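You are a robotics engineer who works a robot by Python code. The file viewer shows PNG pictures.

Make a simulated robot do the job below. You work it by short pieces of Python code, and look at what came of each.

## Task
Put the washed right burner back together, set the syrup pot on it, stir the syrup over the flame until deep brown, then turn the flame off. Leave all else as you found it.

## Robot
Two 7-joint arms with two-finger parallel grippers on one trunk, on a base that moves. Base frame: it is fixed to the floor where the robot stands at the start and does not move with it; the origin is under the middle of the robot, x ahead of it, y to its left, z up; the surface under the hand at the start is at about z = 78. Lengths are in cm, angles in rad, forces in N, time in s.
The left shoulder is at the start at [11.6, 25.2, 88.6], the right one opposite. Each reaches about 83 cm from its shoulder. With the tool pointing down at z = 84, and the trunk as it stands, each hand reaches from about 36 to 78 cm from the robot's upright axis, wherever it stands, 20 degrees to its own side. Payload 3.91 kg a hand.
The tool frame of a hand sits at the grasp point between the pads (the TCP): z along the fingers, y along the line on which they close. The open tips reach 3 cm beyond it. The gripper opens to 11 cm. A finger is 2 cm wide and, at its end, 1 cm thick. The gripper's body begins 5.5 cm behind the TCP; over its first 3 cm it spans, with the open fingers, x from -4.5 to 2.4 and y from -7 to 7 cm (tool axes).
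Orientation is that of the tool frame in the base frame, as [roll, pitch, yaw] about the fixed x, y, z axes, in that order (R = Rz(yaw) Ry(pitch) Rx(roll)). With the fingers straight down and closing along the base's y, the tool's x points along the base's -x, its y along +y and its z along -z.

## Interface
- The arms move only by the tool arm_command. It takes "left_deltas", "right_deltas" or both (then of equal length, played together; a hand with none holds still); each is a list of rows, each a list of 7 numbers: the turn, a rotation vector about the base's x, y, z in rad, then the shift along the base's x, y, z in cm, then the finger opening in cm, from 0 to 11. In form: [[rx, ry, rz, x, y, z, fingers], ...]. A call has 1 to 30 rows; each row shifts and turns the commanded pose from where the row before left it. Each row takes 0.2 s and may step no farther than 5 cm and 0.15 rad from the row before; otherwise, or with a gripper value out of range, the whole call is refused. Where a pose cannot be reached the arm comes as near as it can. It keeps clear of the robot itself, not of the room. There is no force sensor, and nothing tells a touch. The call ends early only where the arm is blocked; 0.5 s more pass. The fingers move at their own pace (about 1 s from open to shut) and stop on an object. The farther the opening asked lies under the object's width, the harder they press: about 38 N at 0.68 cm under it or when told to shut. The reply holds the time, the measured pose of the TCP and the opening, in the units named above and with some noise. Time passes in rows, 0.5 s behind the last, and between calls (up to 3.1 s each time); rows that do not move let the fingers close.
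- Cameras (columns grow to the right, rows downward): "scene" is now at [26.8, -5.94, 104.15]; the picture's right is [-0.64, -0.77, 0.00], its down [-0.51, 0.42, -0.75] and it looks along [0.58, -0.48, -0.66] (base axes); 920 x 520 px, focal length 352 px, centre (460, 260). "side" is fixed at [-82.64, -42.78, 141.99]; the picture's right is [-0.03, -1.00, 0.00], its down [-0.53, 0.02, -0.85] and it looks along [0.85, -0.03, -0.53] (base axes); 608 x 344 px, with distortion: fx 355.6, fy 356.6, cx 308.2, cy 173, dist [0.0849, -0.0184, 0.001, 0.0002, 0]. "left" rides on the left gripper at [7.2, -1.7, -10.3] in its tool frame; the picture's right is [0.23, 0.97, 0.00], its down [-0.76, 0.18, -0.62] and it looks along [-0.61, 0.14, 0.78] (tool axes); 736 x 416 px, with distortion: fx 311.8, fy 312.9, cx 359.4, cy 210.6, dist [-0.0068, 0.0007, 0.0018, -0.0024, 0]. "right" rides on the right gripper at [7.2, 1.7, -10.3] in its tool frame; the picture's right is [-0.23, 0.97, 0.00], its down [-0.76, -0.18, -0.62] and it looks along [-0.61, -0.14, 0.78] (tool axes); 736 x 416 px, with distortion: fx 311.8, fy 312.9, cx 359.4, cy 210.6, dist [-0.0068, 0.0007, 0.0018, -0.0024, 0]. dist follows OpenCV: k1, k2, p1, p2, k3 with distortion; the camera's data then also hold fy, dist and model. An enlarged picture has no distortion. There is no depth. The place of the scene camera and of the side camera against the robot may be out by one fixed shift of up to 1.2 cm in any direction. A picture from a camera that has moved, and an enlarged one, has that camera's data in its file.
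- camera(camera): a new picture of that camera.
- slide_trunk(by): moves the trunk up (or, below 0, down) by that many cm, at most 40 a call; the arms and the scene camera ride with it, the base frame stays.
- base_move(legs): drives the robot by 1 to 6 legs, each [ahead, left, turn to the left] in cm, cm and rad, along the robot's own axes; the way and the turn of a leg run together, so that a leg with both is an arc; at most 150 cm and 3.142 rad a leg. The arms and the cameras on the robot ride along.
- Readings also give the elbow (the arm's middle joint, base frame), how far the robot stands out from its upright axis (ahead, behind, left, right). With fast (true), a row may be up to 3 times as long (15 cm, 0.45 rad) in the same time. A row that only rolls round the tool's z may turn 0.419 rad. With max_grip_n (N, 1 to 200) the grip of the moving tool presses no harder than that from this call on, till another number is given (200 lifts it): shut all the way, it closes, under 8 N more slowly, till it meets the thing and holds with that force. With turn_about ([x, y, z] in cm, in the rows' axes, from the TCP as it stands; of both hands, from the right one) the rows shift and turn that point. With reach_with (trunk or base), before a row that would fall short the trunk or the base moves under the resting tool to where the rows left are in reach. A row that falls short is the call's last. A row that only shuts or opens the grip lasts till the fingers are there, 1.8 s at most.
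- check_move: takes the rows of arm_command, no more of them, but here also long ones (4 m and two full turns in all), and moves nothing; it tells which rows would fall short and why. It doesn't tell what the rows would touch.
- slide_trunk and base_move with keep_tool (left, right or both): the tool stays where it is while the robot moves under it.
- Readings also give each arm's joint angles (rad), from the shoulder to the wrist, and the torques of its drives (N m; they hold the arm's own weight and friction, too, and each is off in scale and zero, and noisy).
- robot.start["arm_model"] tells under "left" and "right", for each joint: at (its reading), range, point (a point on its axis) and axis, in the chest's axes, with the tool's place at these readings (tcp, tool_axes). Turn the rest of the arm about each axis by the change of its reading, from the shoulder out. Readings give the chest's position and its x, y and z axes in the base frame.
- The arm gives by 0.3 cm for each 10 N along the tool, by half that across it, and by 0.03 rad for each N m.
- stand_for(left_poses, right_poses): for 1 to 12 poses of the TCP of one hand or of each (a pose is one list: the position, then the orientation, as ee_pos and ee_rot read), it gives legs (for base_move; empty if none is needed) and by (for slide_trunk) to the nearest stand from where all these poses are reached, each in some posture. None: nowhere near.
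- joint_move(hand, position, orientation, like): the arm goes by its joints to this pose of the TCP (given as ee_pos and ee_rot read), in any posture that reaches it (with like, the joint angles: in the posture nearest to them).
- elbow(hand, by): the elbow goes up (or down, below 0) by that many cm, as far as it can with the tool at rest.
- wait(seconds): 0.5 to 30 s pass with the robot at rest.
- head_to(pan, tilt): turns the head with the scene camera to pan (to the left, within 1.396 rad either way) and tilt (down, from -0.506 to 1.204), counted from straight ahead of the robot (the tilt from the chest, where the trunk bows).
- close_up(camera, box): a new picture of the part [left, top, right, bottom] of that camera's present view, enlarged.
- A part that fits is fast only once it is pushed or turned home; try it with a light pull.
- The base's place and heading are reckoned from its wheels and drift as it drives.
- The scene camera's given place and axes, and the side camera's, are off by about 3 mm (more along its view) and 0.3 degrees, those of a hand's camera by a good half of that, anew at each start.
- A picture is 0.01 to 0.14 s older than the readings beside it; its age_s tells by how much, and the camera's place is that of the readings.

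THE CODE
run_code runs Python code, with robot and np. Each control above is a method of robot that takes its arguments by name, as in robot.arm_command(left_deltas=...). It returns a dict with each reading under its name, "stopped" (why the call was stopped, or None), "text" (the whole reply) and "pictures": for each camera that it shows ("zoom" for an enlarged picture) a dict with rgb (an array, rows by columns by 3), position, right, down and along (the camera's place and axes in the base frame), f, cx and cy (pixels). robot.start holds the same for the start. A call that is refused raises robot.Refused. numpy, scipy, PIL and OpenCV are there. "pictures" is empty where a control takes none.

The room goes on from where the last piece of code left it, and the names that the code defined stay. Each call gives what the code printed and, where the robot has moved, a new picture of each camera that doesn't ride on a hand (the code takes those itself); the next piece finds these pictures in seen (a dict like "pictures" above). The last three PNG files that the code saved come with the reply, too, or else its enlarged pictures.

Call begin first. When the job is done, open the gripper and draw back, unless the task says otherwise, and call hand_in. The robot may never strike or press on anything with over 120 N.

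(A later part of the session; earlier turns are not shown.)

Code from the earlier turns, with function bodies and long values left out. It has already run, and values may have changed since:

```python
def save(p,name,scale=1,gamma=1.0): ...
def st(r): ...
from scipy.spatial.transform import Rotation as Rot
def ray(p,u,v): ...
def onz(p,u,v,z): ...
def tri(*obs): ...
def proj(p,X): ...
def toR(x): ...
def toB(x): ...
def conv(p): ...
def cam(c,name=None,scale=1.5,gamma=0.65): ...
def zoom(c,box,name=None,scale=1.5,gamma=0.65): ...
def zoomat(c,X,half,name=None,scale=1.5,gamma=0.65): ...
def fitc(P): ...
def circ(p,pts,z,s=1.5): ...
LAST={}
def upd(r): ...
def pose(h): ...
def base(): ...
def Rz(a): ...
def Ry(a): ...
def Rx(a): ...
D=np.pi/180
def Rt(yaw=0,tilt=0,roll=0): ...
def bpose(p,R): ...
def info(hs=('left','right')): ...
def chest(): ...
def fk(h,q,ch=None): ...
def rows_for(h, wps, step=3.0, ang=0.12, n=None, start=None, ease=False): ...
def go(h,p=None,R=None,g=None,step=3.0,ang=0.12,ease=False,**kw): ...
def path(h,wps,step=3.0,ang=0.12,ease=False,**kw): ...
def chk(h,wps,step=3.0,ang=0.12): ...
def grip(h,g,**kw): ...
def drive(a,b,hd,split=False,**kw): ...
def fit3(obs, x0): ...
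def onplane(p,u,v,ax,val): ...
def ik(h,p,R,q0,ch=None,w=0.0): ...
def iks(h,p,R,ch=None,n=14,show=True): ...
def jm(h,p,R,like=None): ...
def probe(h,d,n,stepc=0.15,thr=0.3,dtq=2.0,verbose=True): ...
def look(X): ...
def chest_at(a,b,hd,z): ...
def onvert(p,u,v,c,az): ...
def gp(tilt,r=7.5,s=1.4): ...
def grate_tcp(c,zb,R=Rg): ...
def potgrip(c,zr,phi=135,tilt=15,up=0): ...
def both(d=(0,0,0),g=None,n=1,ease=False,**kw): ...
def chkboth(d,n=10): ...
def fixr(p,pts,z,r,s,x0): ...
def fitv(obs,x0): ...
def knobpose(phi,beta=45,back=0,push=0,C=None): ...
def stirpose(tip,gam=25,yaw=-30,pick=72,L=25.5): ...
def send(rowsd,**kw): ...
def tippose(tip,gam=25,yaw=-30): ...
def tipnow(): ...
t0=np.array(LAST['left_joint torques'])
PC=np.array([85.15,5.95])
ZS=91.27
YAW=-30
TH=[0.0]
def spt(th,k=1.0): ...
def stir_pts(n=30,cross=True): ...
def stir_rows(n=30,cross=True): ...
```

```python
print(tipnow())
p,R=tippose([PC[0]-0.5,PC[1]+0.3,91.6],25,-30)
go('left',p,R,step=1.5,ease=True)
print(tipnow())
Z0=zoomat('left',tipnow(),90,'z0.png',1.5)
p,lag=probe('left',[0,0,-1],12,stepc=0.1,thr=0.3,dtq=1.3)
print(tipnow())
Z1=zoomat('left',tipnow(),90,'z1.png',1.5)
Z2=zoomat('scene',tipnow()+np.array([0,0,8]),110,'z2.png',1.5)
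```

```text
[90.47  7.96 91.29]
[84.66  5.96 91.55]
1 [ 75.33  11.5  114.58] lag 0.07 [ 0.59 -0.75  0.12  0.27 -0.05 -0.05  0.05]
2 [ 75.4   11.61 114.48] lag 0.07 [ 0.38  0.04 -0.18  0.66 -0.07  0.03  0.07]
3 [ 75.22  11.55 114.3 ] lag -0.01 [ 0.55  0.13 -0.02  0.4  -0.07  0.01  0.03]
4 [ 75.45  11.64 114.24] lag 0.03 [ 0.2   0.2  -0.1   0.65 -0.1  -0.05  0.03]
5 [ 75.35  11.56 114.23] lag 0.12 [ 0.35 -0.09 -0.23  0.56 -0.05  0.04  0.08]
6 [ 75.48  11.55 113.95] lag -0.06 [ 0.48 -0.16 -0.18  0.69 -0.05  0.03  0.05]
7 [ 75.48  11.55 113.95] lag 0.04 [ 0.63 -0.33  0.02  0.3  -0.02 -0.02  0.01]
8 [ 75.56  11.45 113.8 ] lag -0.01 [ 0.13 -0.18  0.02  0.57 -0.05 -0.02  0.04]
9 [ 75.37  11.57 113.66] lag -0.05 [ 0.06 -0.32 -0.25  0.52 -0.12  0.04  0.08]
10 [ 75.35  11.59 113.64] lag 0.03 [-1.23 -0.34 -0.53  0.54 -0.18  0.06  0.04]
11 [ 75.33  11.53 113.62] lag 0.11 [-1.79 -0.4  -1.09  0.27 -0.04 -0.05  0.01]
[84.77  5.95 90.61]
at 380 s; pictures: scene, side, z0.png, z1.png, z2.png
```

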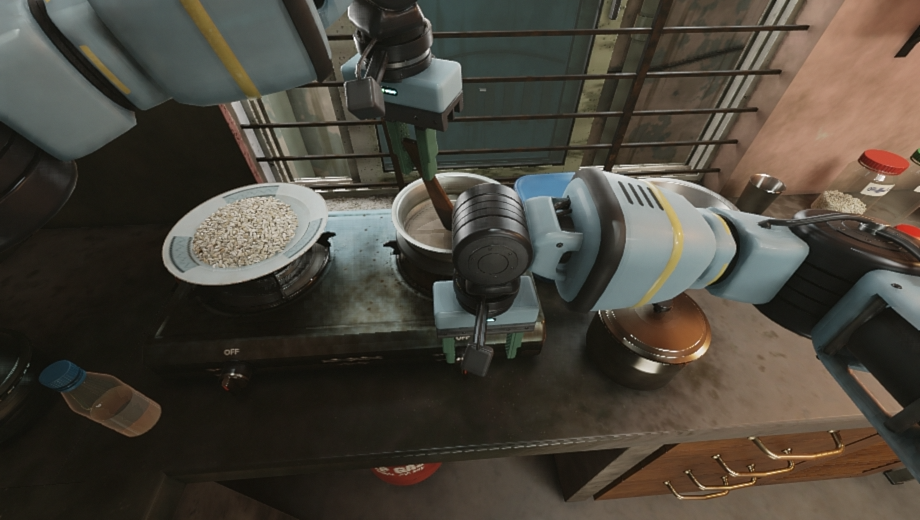

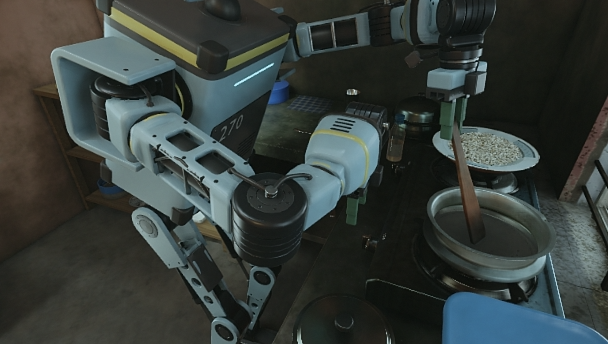

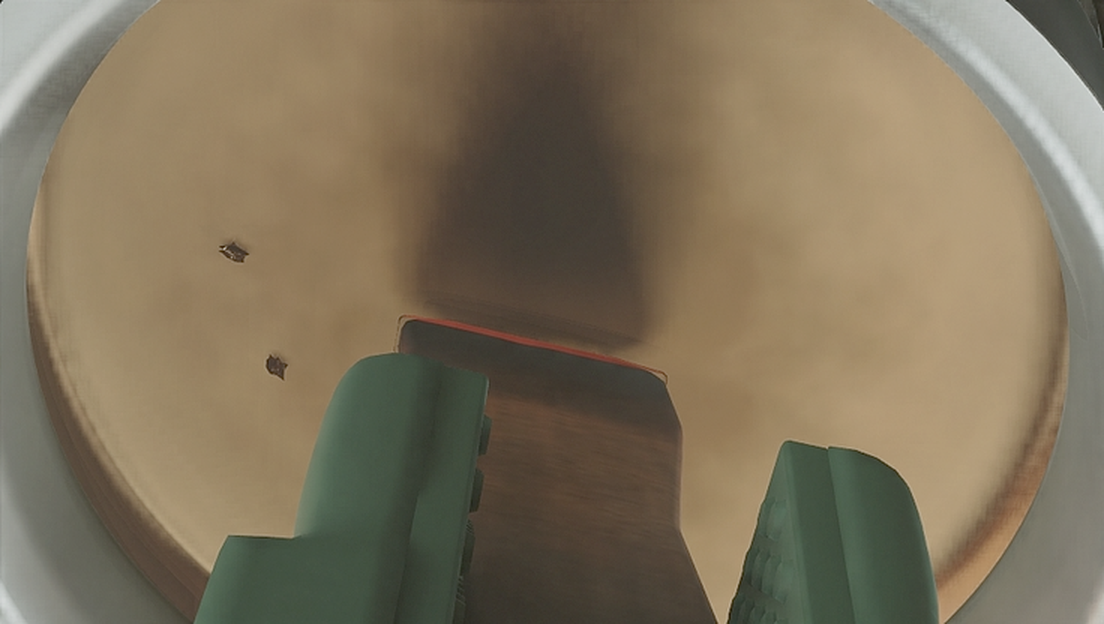

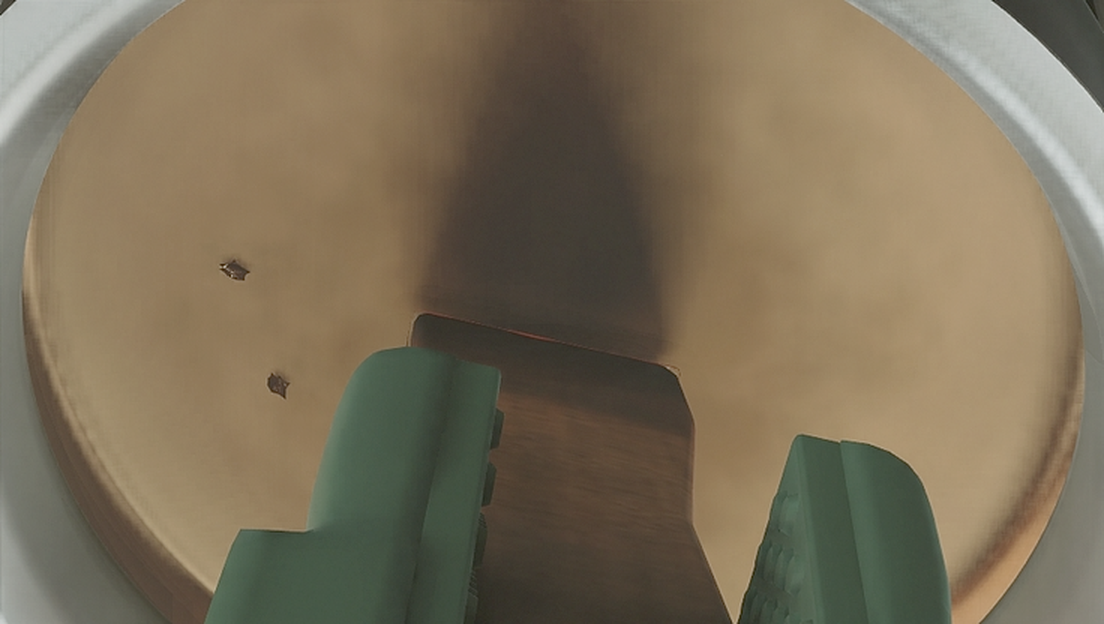

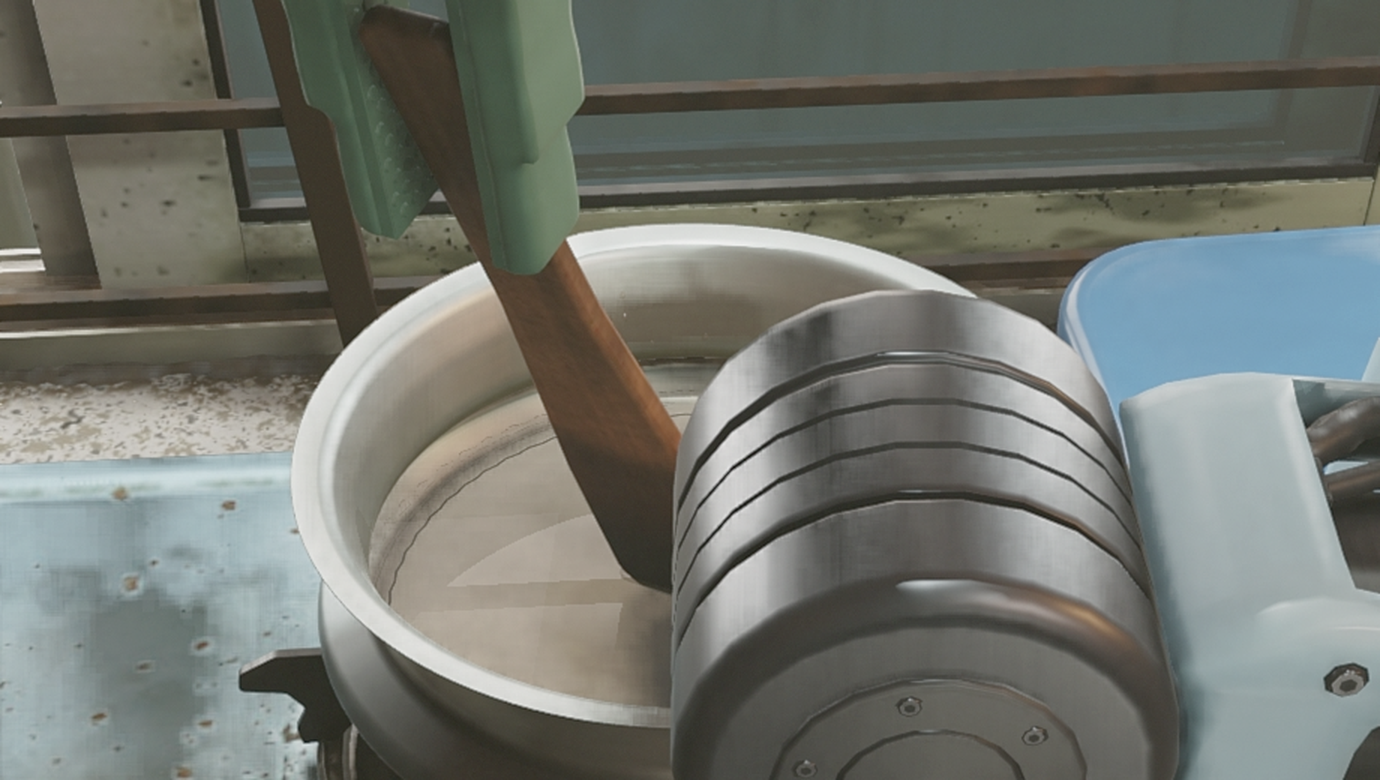

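```python
tipoff=np.array([-8.59,-0.06,24.0])
print('now',tipnow())
def probe_tip(xy,z0=91.7,n=12):
    p,R=tippose(np.r_[tipnow()[:2],z0],25,-30); go('left',p,R,step=1.0)
    p,R=tippose(np.r_[xy,z0],25,-30); go('left',p,R,step=1.5,ease=True)
    p,lag=probe('left',[0,0,-1],n,stepc=0.1,thr=0.3,dtq=1.2,verbose=False)
    zs=[]
    for i in range(3):
        upd(robot.wait(seconds=0.5)); zs.append(tipnow())
    t=np.mean(zs,0); print('contact',t,'rel',Rz(30*D)[:2,:2]@(t[:2]-PC)); return t
res=[]
for uv in [(5.0,0),(0,4.6),(-4.2,0),(0,-4.6)]:
    xy=PC+(Rz(-30*D)@np.r_[uv,0])[:2]
    res.append(probe_tip(xy))
p,R=tippose(np.r_[tipnow()[:2],91.6],25,-30); go('left',p,R,step=1.0)
L1=cam('left','l1.png',2)
Z1=zoomat('left',tipnow(),90,'z1.png',1.5)
```

```text
now [85.5   5.53 91.03]
contact [89.57  3.38 91.07] rel [ 5.11 -0.01]
contact [87.59  9.59 91.17] rel [0.29 4.37]
contact [81.62  7.99 91.04] rel [-4.08  0.01]
contact [82.89  1.81 91.14] rel [ 0.11 -4.71]
at 409 s; pictures: scene, side, l1.png, z1.png
```

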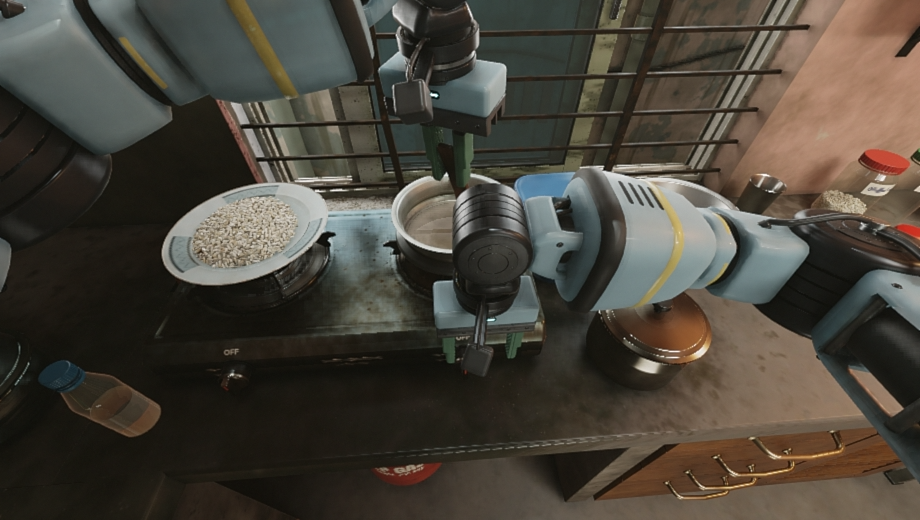

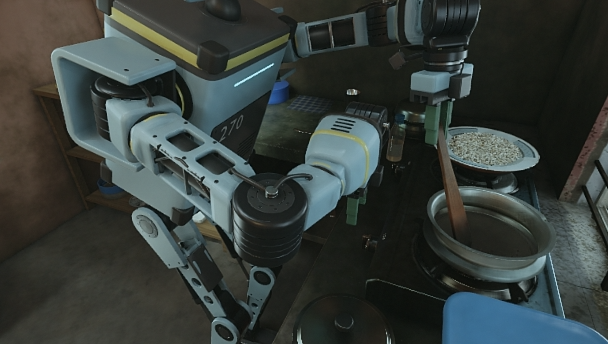

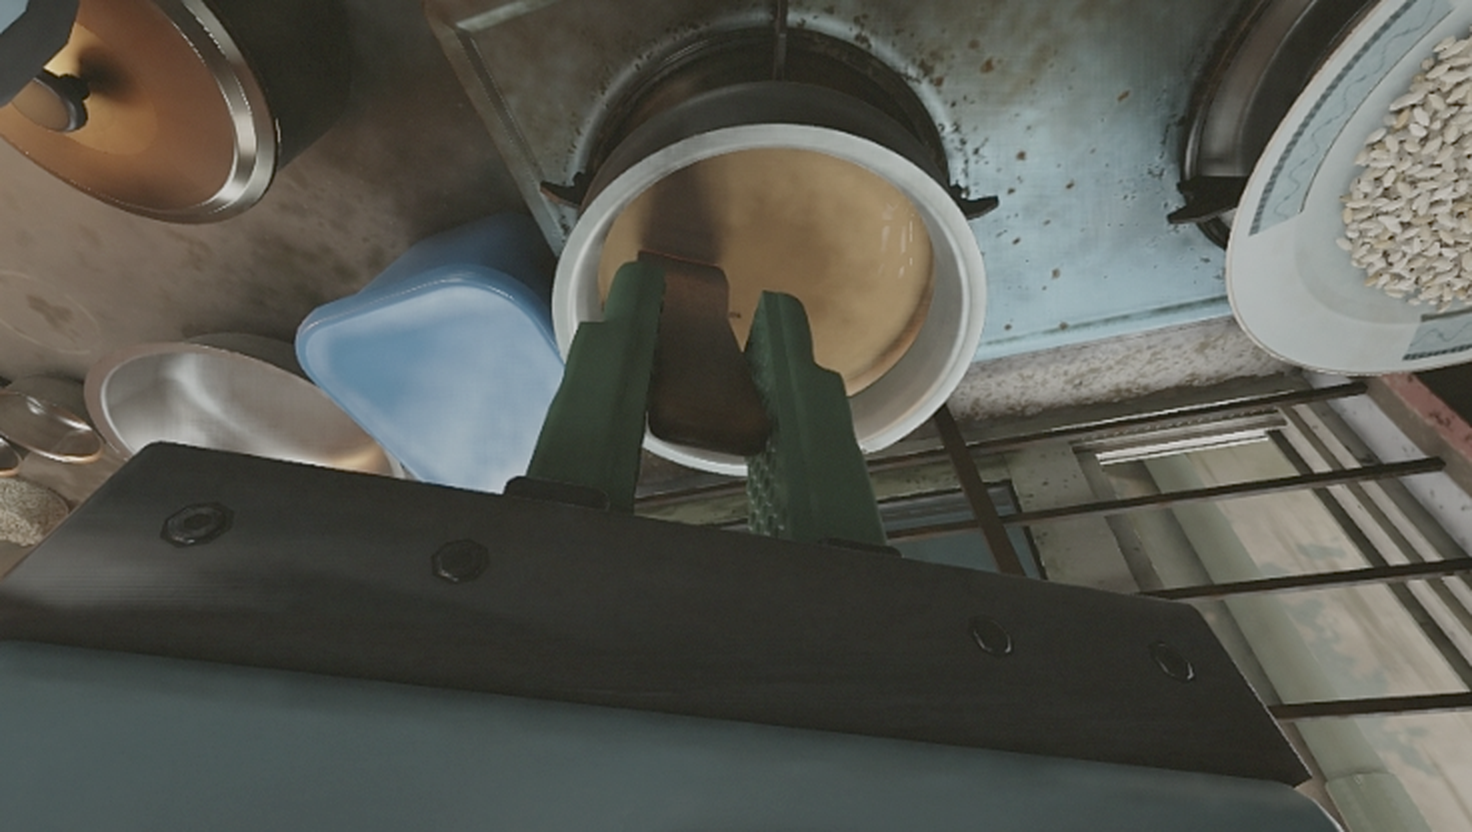

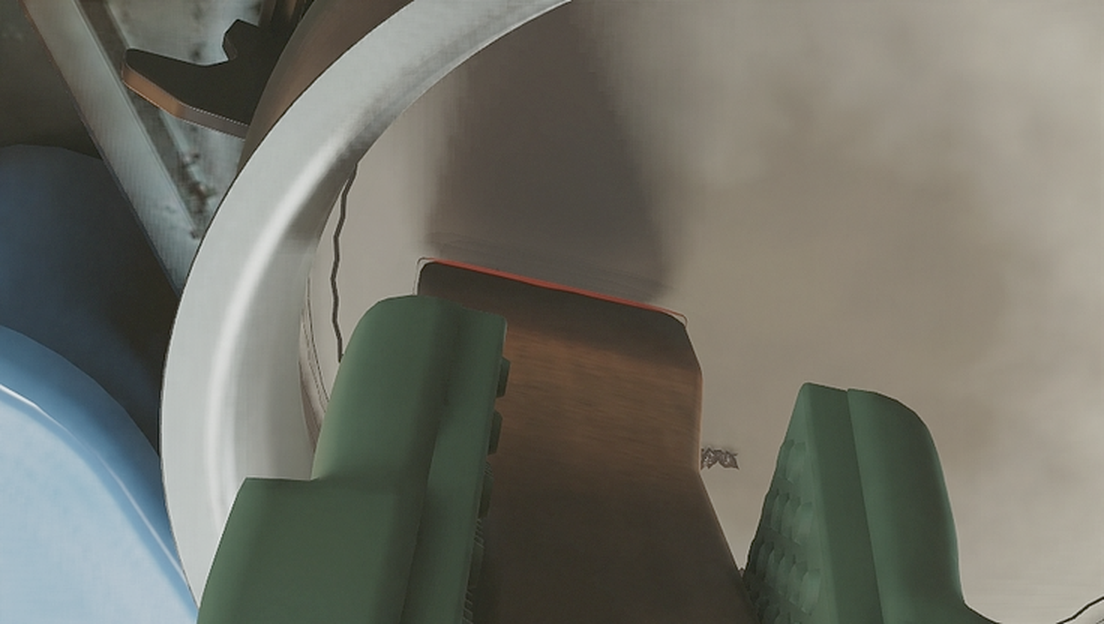

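```python
ZS=91.38
def spt(th,k=1.0):
    uv=np.array([0.5+4.7*k*np.cos(th),4.5*k*np.sin(th),0]); return np.r_[PC,ZS]+Rz(YAW*D)@uv
TH[0]=-np.pi/2
p,R=tippose(spt(TH[0]),25,YAW); go('left',p,R,step=1.0)
for i in range(2):
    send({'left':stir_rows()}); print(tipnow(), spt(TH[0]))
L2=cam('left','l2.png',2)
wps=[knobpose(0,45,6)+(6.0,),knobpose(-45,45,5)+(6.0,),knobpose(-45,45,0)+(6.0,)]+[knobpose(ph,45,0)+(6.0,) for ph in (-30,-15,0,15,30,45,50)]
print(chk('right',wps))
```

```text
[85.41 10.48 91.48] [85.5  10.25 91.38]
[88.08  1.6  91.26] [87.98  1.72 91.38]
every row is in reach
{'stopped': None, 'text': 'every row is in reach', 'every row is in reach': '', 'pictures': {}}
at 423 s; pictures: scene, side, l2.png
```

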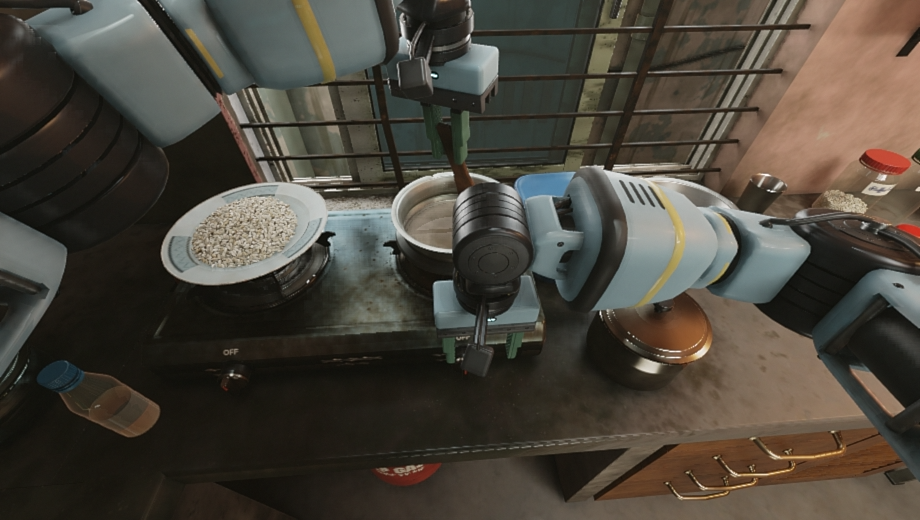

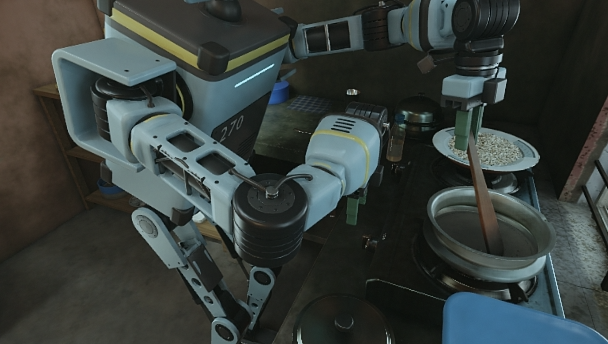

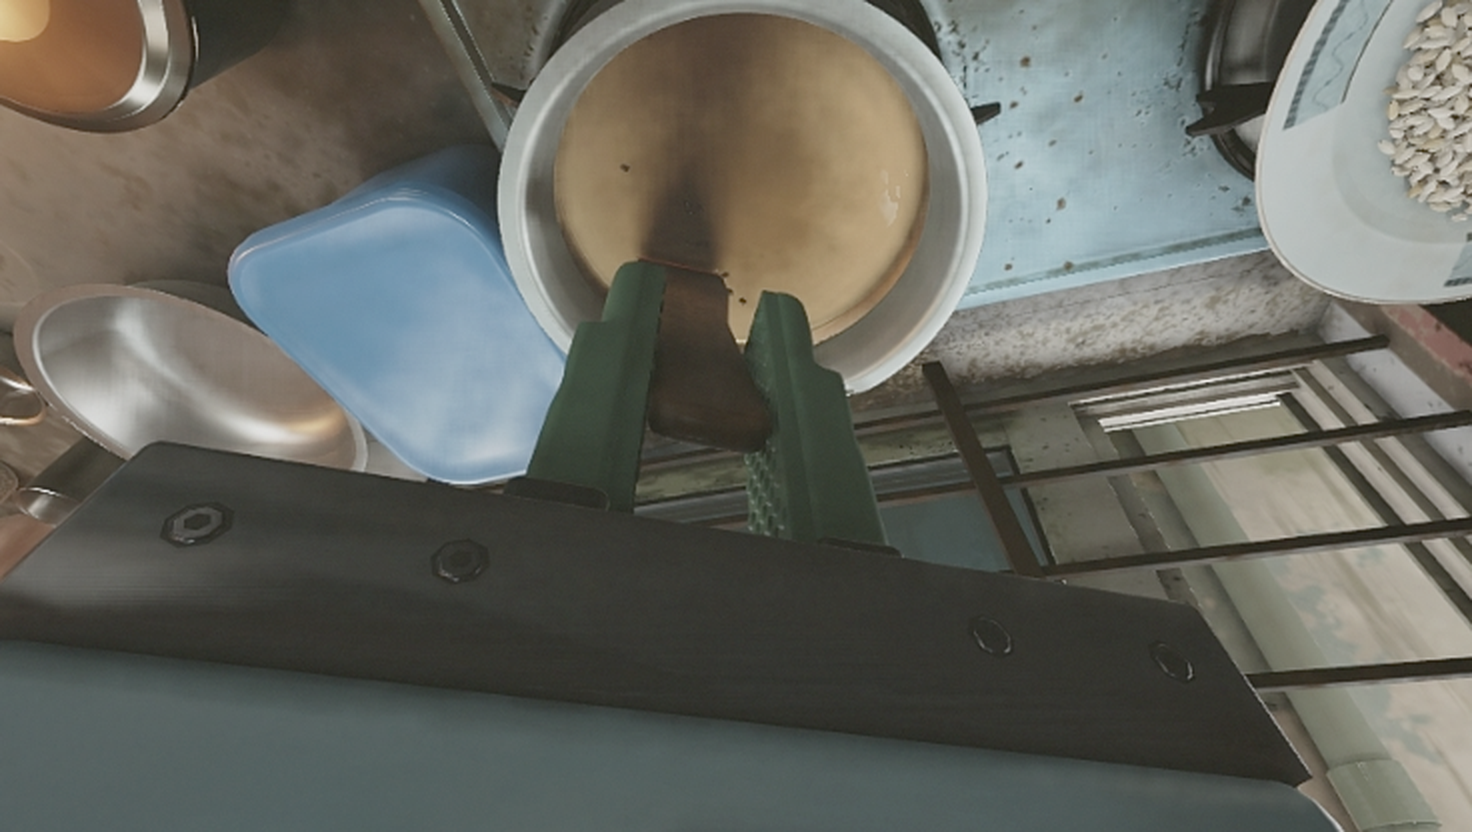

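```python
p,R=knobpose(0,45,8)
print(p)
go('right',p,R,6.0,step=2.0,ang=0.1,ease=True)
info(['right'])
Rr=cam('right','r0.png',2)
Z2=zoomat('scene',np.r_[PC,93],60,'z2.png',1.5)
Z3=zoomat('side',np.r_[PC,93],70,'z3.png',2)
```

```text
[56.23  6.47 89.37]
t 426.1 stopped None base 18.8 10.1 -0.7deg trunk [-44.3, 7.2] out [63.4, 28.0, 30.7, 38.9]
  right [56.22  6.54 89.49] z [ 0.71  0.   -0.7 ] y [-0.  1.  0.] w 6.0 elb [ 54.52 -21.5  107.21] 
     q [1.63, 0.276, -1.887, 2.26, 0.365, -1.826, 1.986] tq [13.85, -1.83, 6.91, 2.18, -0.66, -0.2, -0.07]
at 427 s; pictures: scene, side, r0.png, z2.png, z3.png
```

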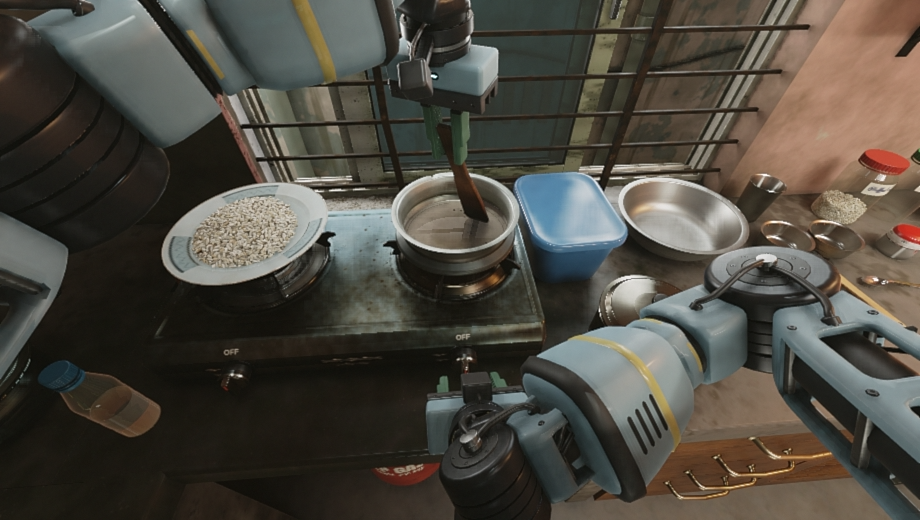

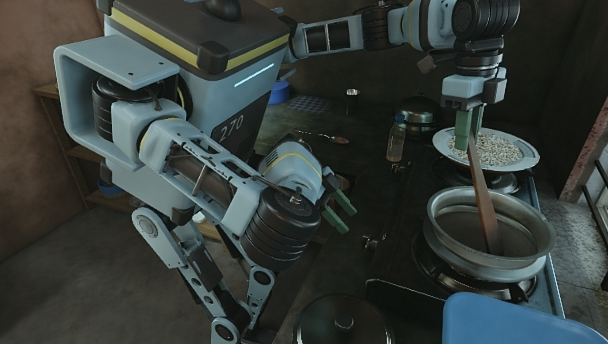

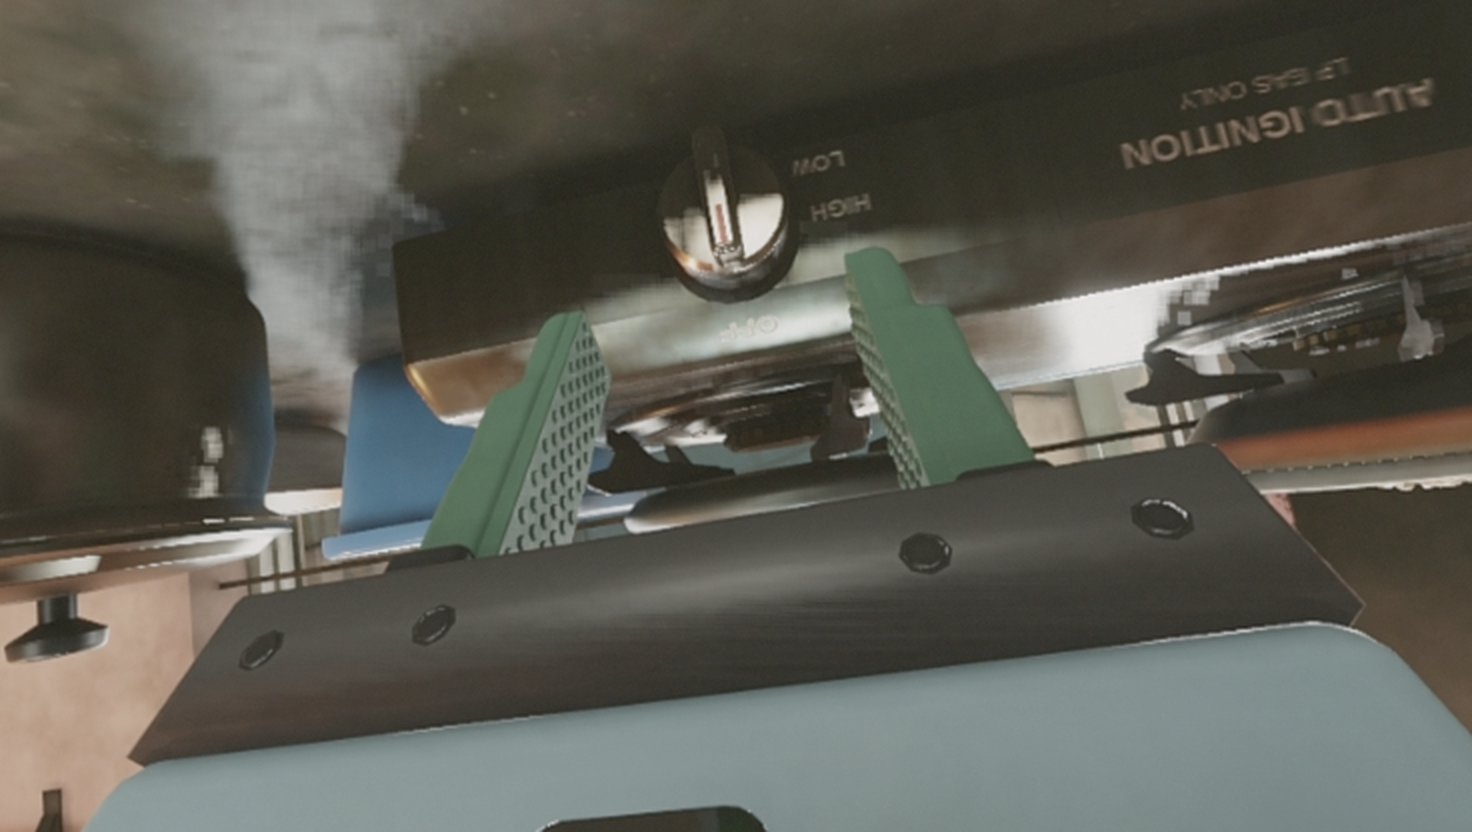

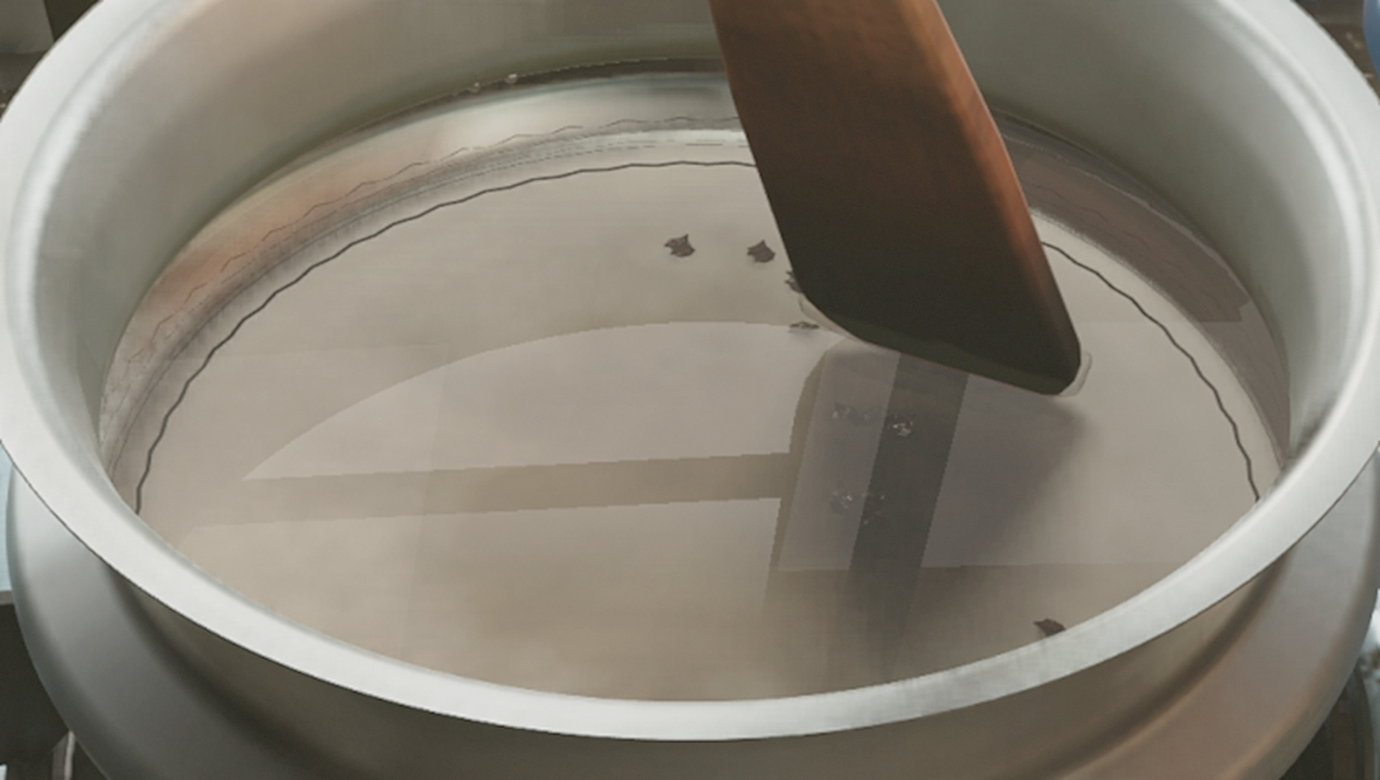

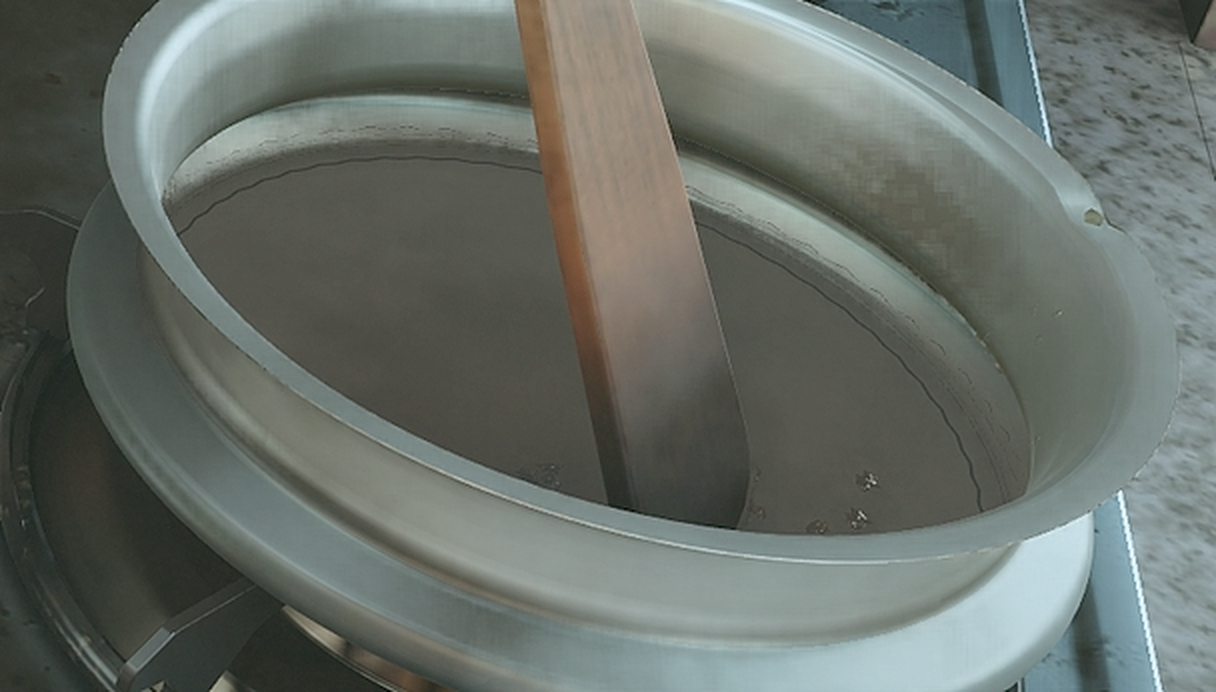

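```python
BOX=[305,108,385,153]
def tippic(name):
    return zoom('left',BOX,name,1.2,0.5)
t=probe_tip(PC,z0=91.4)
ZC=t[2]; print('contact z',ZC)
# update offset for the extra pivot so that contact is at 91.08 again
def repivot(dz):
    global tipoff
    ang=dz/(np.linalg.norm(tipoff)*np.sin(np.arctan2(-tipoff[0],tipoff[2])+7.5*D))
    c,s=np.cos(ang),np.sin(ang); x,z=tipoff[0],tipoff[2]
    tipoff=np.array([x*c-z*s,tipoff[1],z*c+x*s]); print('pivot',ang/D,tipoff)
repivot(91.08-ZC)
print(tipnow())
def mv(d,g=0.0): return [0,0,0]+[float(x) for x in toB(np.array(d,float))]+[g]
send({'left':[mv([0,0,0.2]),mv([0,0,0.25])]})
ts=[]
for i in range(3): upd(robot.wait(seconds=0.5)); ts.append(tipnow())
CMD=np.mean(ts,0); print('CMD',CMD)
T0=tippic('t0.png')
def ring(th,k=1.0):
    uv=np.array([0.5+4.7*k*np.cos(th),4.5*k*np.sin(th),0]); return np.r_[PC,CMD[2]]+Rz(YAW*D)@uv
def rows_to(pts):
    global CMD
    rows=[]
    for p in pts: rows.append(mv(p-CMD)); CMD=np.array(p,float)
    return rows
TH[0]=0
a=CMD.copy(); b=ring(0)
send({'left':rows_to([a+(b-a)*s for s in (0.15,0.4,0.7,0.9,1.0)])})
def loop_pts(n=30,per=14,dip=False):
    w=np.ones(n); w[0]=w[-1]=0.45; w[1]=w[-2]=0.85
    ths=TH[0]+np.cumsum(w)*2*np.pi/per; TH[0]=ths[-1]%(2*np.pi)
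    ks=np.ones(n)
    if dip: ks=1-0.72*np.sin(np.pi*np.arange(1,n+1)/n)**4
    return [ring(t,k) for t,k in zip(ths,ks)]
for i in range(3):
    send({'left':rows_to(loop_pts(dip=(i==1)))}); print(tipnow(),CMD)
T1=tippic('t1.png')
Z2=zoomat('scene',np.r_[PC,93],60,'z2.png',1.2)
```

```text
contact [85.24  6.19 90.84] rel [-0.04  0.25]
contact z 90.84443218120077
pivot 1.1586266840062123 [-9.07 -0.06 23.82]
[85.64  5.96 91.08]
CMD [85.52  6.04 91.47]
[89.97  4.44 91.6 ] [90.11  4.47 91.47]
[90.23  5.58 91.46] [90.23  5.68 91.47]
[89.84  6.84 91.45] [90.02  6.89 91.47]
at 457 s; pictures: scene, side, t0.png, t1.png, z2.png
```

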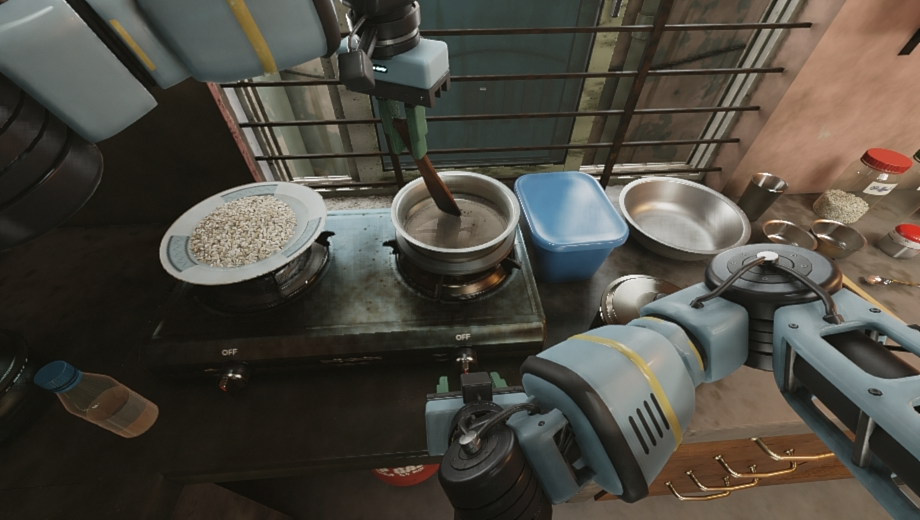

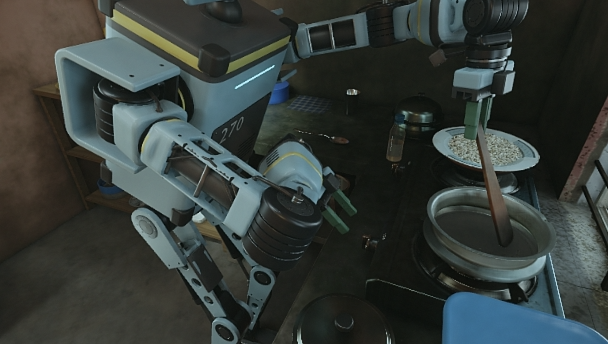

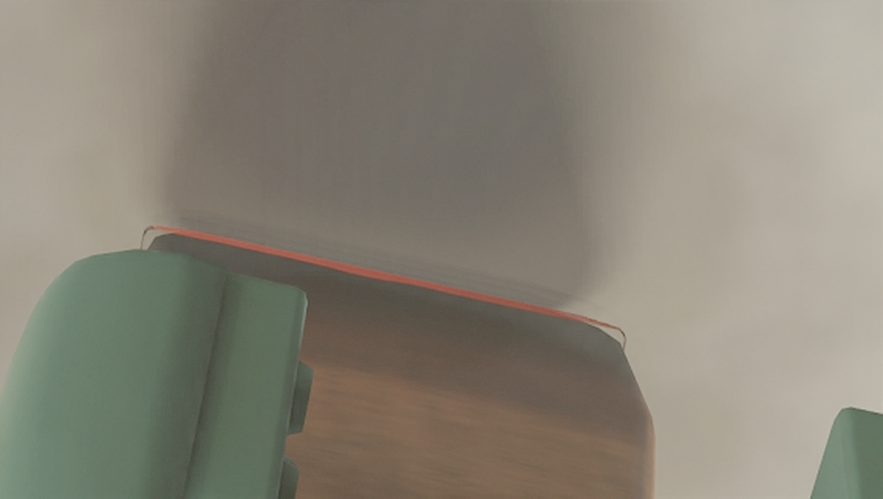

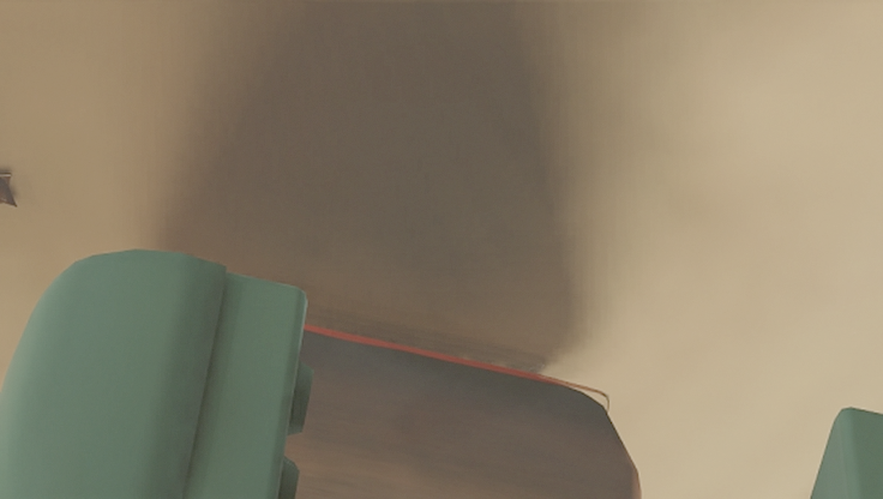

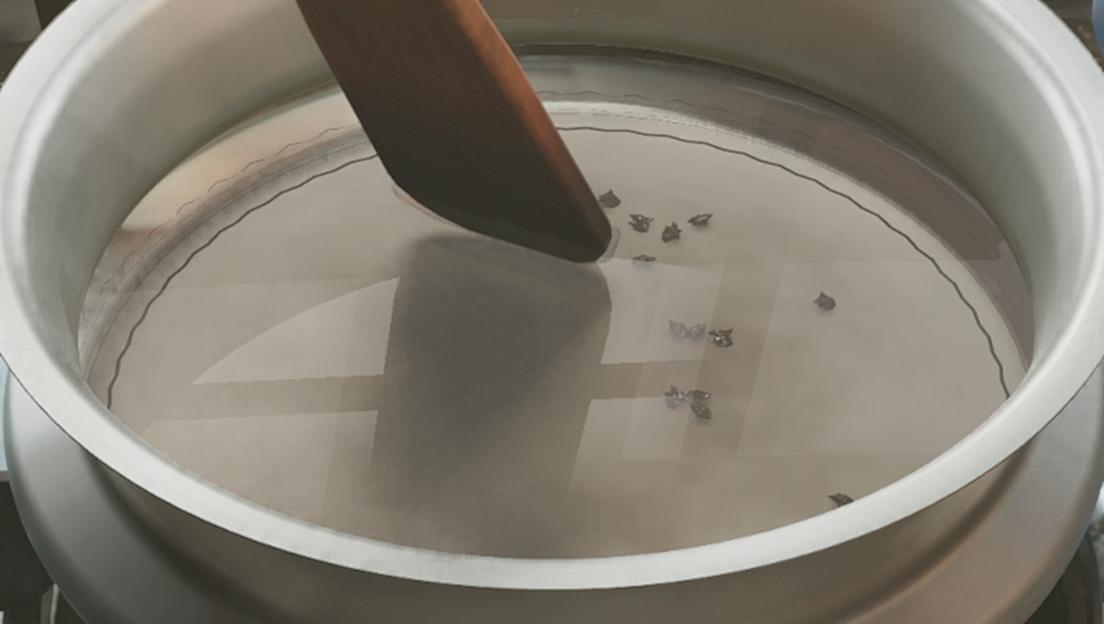

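```python
info(['left'])
print(robot.start['arm_model']['left'])
print(chest())
```

```text
t 456.3 stopped None base 18.8 10.1 -0.7deg trunk [-44.3, 7.2] out [64.8, 28.0, 33.1, 38.7]
  left [ 79.4   12.75 113.94] z [ 0.11 -0.06 -0.99] y [0.5  0.87 0.01] w 2.04 elb [ 56.7   35.8  126.29] 
     q [2.189, 0.115, -1.499, 0.993, 1.662, -1.663, 0.38] tq [21.81, 1.29, 8.38, -0.93, 0.06, 0.03, -0.01]
{'at': [0.73531, 2.14641, 0.62378, 2.01516, -0.76812, 1.78268, -2.41763], 'range': [[-1.15192, 2.96706], [-0.40143, 2.56563], [-2.56563, 2.56563], [0.03491, 2.51327], [-2.86234, 2.86234], [-2.00713, 2.00713], [-3.00197, 3.00197]], 'point': [[2.0, 18.2, 0.0], [2.0, 25.2, 0.0], [-1.65, 33.58, 4.03], [-9.33, 52.16, 16.16], [-6.0, 47.66, 24.77], [2.43, 34.13, 38.27], [6.11, 34.13, 34.19]], 'axis': [[0.0, -1.0, 0.0], [0.7416, 0.0, 0.6708], [0.3652, -0.8389, -0.4037], [0.8899, 0.4418, -0.1131], [-0.4037, 0.6477, -0.6462], [0.4926, 0.749, 0.4431], [-0.6689, 0.0001, 0.7434]], 'slides': [False, False, False, False, False, False, False], 'tcp': [15.14, 34.13, 24.15], 'tool_axes': [[-0.7434, 0.0002, -0.6689], [0.0002, 1.0, 0.0001], [0.6689, -0.0001, -0.7434]]}
(array([ 22.1 ,  10.04, 118.89]), array([[ 0.93,  0.01,  0.38],
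       [-0.01,  1.  , -0.  ],
       [-0.38, -0.  ,  0.93]]))
at 457 s; pictures: none, as the robot has not moved
```

```python
q0=np.array(LAST['left_joint angles']) if 'left_joint angles' in LAST else None
if q0 is None: print([k for k in LAST if 'left' in k])
def tipfk(q):
    t,Rr,pts=fk('left',q); return t+Rr@tipoff,Rr,pts
t0,R0t,pts=tipfk(q0); print(t0,tipnow()); print(pts)
J=np.zeros((6,7))
for i in range(7):
    dq=np.zeros(7); dq[i]=1e-4; t1,R1t,_=tipfk(q0+dq)
    J[:3,i]=(t1-t0)/1e-4; J[3:,i]=Rot.from_matrix(R1t@R0t.T).as_rotvec()/1e-4
U=Rz(YAW*D)@np.array([1.,0,0]); V=Rz(YAW*D)@np.array([0,1.,0])
print('Jz',J[2]); print('Ju',U@J[:3]); print('Jv',V@J[:3])
for kp in (0,0.01,0.015,0.02,0.025,0.03):
    tw=np.r_[U*10,-V*kp*10]
    qd=np.linalg.pinv(J)@tw
    print('radial kp',kp,qd,'z terms',J[2]*qd)
for kr in (0,0.01,0.02):
    tw=np.r_[V*10,U*kr*10]
    qd=np.linalg.pinv(J)@tw
    print('side kr',kr,qd,'z terms',J[2]*qd)
```

```text
[89.88  6.8  91.46] [89.84  6.84 91.45]
[[ 24.13  28.22 118.14]
 [ 24.2   35.22 118.14]
 [ 33.87  36.27 120.43]
 [ 56.66  35.74 126.06]
 [ 64.84  30.03 128.5 ]
 [ 77.37  13.88 132.8 ]
 [ 77.97  13.55 127.35]]
Jz [65.96  6.41 34.41 -4.43 -5.44 13.31  0.05]
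Ju [ 23.23  -4.98  17.22 -10.09 -15.27  38.4    0.05]
Jv [ 13.12  63.8  -37.26 -33.48 -40.42 -15.92   9.07]
radial kp 0 [-0.   -0.39 -0.03 -0.76 -0.04  0.01 -0.38] z terms [-0.13 -2.49 -1.07  3.38  0.23  0.11 -0.02]
radial kp 0.01 [-0.03 -0.22 -0.02 -0.42 -0.08  0.12 -0.21] z terms [-1.71 -1.39 -0.72  1.85  0.42  1.55 -0.01]
radial kp 0.015 [-0.04 -0.13 -0.02 -0.25 -0.1   0.17 -0.13] z terms [-2.5  -0.84 -0.54  1.09  0.52  2.27 -0.01]
radial kp 0.02 [-0.05 -0.04 -0.01 -0.08 -0.11  0.22 -0.04] z terms [-3.29 -0.29 -0.36  0.33  0.62  2.99 -0.  ]
radial kp 0.025 [-0.06  0.04 -0.01  0.1  -0.13  0.28  0.04] z terms [-4.08  0.26 -0.18 -0.43  0.71  3.71  0.  ]
radial kp 0.03 [-0.07  0.13 -0.    0.27 -0.15  0.33  0.12] z terms [-4.87  0.82 -0.   -1.19  0.81  4.43  0.01]
side kr 0 [-0.01  0.11 -0.01 -0.11 -0.02 -0.01 -0.23] z terms [-0.81  0.74 -0.38  0.48  0.09 -0.1  -0.01]
side kr 0.01 [ 0.01  0.07 -0.05 -0.06 -0.06 -0.02 -0.16] z terms [ 0.92  0.44 -1.73  0.28  0.34 -0.24 -0.01]
side kr 0.02 [ 0.04  0.02 -0.09 -0.02 -0.11 -0.03 -0.09] z terms [ 2.65  0.15 -3.08  0.08  0.59 -0.38 -0.  ]
at 457 s; pictures: none, as the robot has not moved
```

```python
from PIL import Image
def redv(show=None):
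    z=conv(robot.close_up(camera='left',box=[330,120,370,165])['pictures']['zoom'])
    im=z['rgb'].astype(float); H,W=im.shape[:2]
    sc=W/40.
    cols=slice(int((340-330)*sc),int((352-330)*sc))
    s=(im[...,0]-im[...,1])/(im.sum(2)+30)
    # de-skew along the blade's edge
    xs=np.arange(cols.start,cols.stop); prof=np.zeros(H-40)
    for x in xs:
        o=int(round((x-xs.mean())*0.21)); prof+=s[20+o:H-20+o,x] if abs(o)<20 else 0
    from scipy.ndimage import gaussian_filter1d as gf
    d=gf(prof,1.5)-gf(prof,12); i=d.argmax()
    return 120+(i+20)/sc, d.max()/len(xs), z
v,c,z=redv(); print(v,c,z['rgb'].shape)
V0=v
def line_to(p,speed):
    p=np.array(p,float); a=CMD.copy(); n=max(1,int(np.ceil(np.linalg.norm(p-a)/(speed*0.2))))
    return send({'left':rows_to([a+(p-a)*(i+1)/n for i in range(n)])})
def uvz(u,v,z): return np.r_[PC,z]+U*u+V*v
# the pivot since the last probe moved the true tip ~0.7 forward and ~0.35 up
line_to(uvz(-0.7,0,CMD[2]),3)
p,lag=probe('left',[0,0,-1],12,stepc=0.1,thr=0.3,dtq=1.2,verbose=False)
ts=[]
for i in range(3): upd(robot.wait(seconds=0.5)); ts.append(tipnow())
print('contact',np.mean(ts,0)); repivot(91.08-np.mean(ts,0)[2])
send({'left':[mv([0,0,0.15]),mv([0,0,0.2])]})
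ts=[]
for i in range(3): upd(robot.wait(seconds=0.5)); ts.append(tipnow())
CMD=np.mean(ts,0); print('CMD',CMD, redv()[:2])
zc=CMD[2]
for name,u,v,sp in [('fwd slow',4,0,2),('back slow',-3,0,2),('fwd quick',4,0,10),('back quick',-3,0,10),('to mid',0.5,0,2),('left quick',0.5,4,10),('right quick',0.5,-4,10),('mid',0.5,0,4)]:
    line_to(uvz(u,v,zc),sp); print(name,tipnow(),np.round(redv()[:2],2), LAST['left_joint torques'][0])
T1=tippic('t1.png')
```

```text
129.7826086956522 0.16651632561952218 (416, 736, 3)
contact [84.37  6.29 90.77]
pivot 1.4812503004069557 [-9.69 -0.06 23.58]
CMD [84.8   6.   91.35] (np.float64(129.83695652173913), np.float64(0.14620913559252288))
fwd slow [88.66  3.88 91.35] [129.89   0.08] 21.5
back slow [82.71  7.47 91.3 ] [129.89   0.09] 19.38
fwd quick [88.69  3.88 91.11] [129.89   0.06] 21.94
back quick [82.66  7.38 91.13] [129.89   0.09] 19.67
to mid [85.68  5.73 91.36] [129.89   0.09] 20.38
left quick [87.76  9.17 91.2 ] [130.05   0.08] 21.5
right quick [83.65  2.09 91.33] [130.11   0.09] 20.43
mid [85.7   5.63 91.19] [130.05   0.1 ] 20.5
at 482 s; pictures: scene, side, t1.png
```

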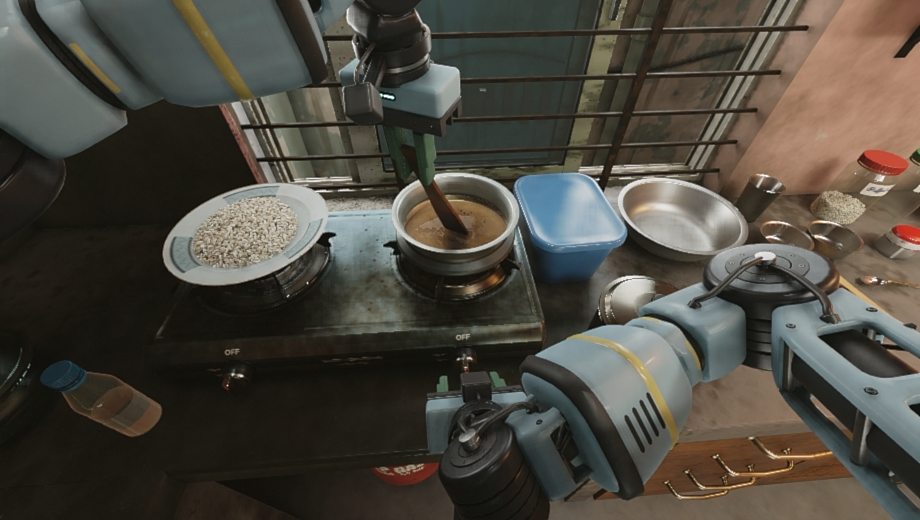

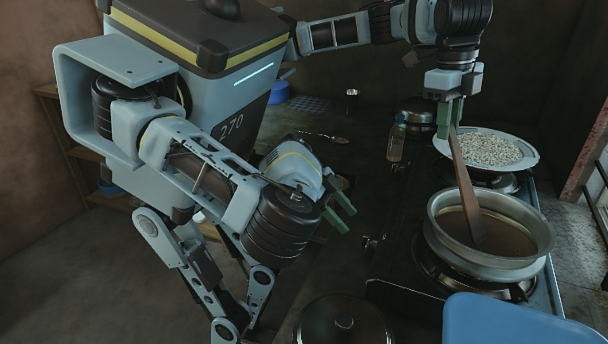

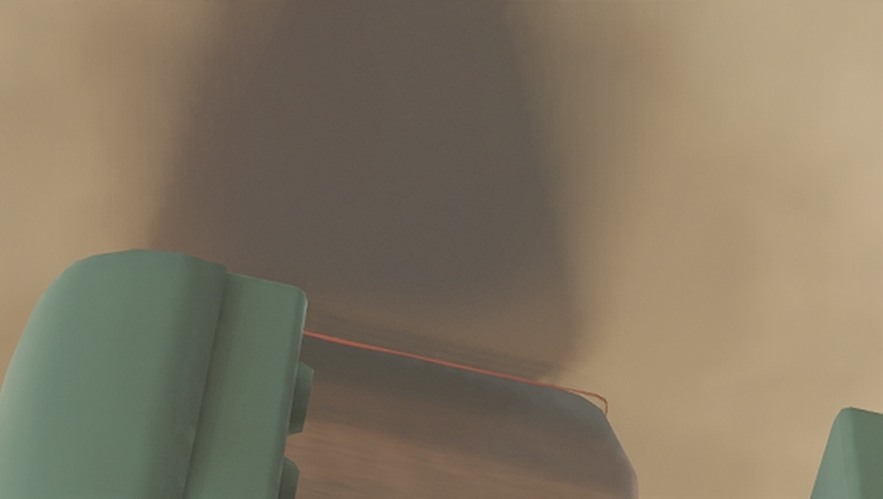

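```python
v0=redv()[0]; zc=CMD[2]+0.08
line_to(uvz(0.5,0,zc),2)
line_to(ring(-np.pi/2),3)
for th in range(-90,271,20):
    line_to(ring(th*D),4); v,c,z=redv(); t=tipnow()
    print(th,np.round([(t[:2]-PC)@U[:2],(t[:2]-PC)@V[:2],t[2]],2),np.round([v-v0,c],2),np.round(LAST['left_joint torques'],1))
    if v-v0>0.5: break
L1=cam('left','l1.png',2)
Z2=zoomat('scene',np.r_[PC,95],75,'z2.png',1.2)
Z3=zoomat('side',np.r_[PC,95],80,'z3.png',2)
```

```text
-90 [ 0.48 -4.48 91.42] [0.92 0.13] [20.3  2.7  9.2 -1.3 -0.1  0.1  0. ]
at 485 s; pictures: scene, side, l1.png, z2.png, z3.png
```

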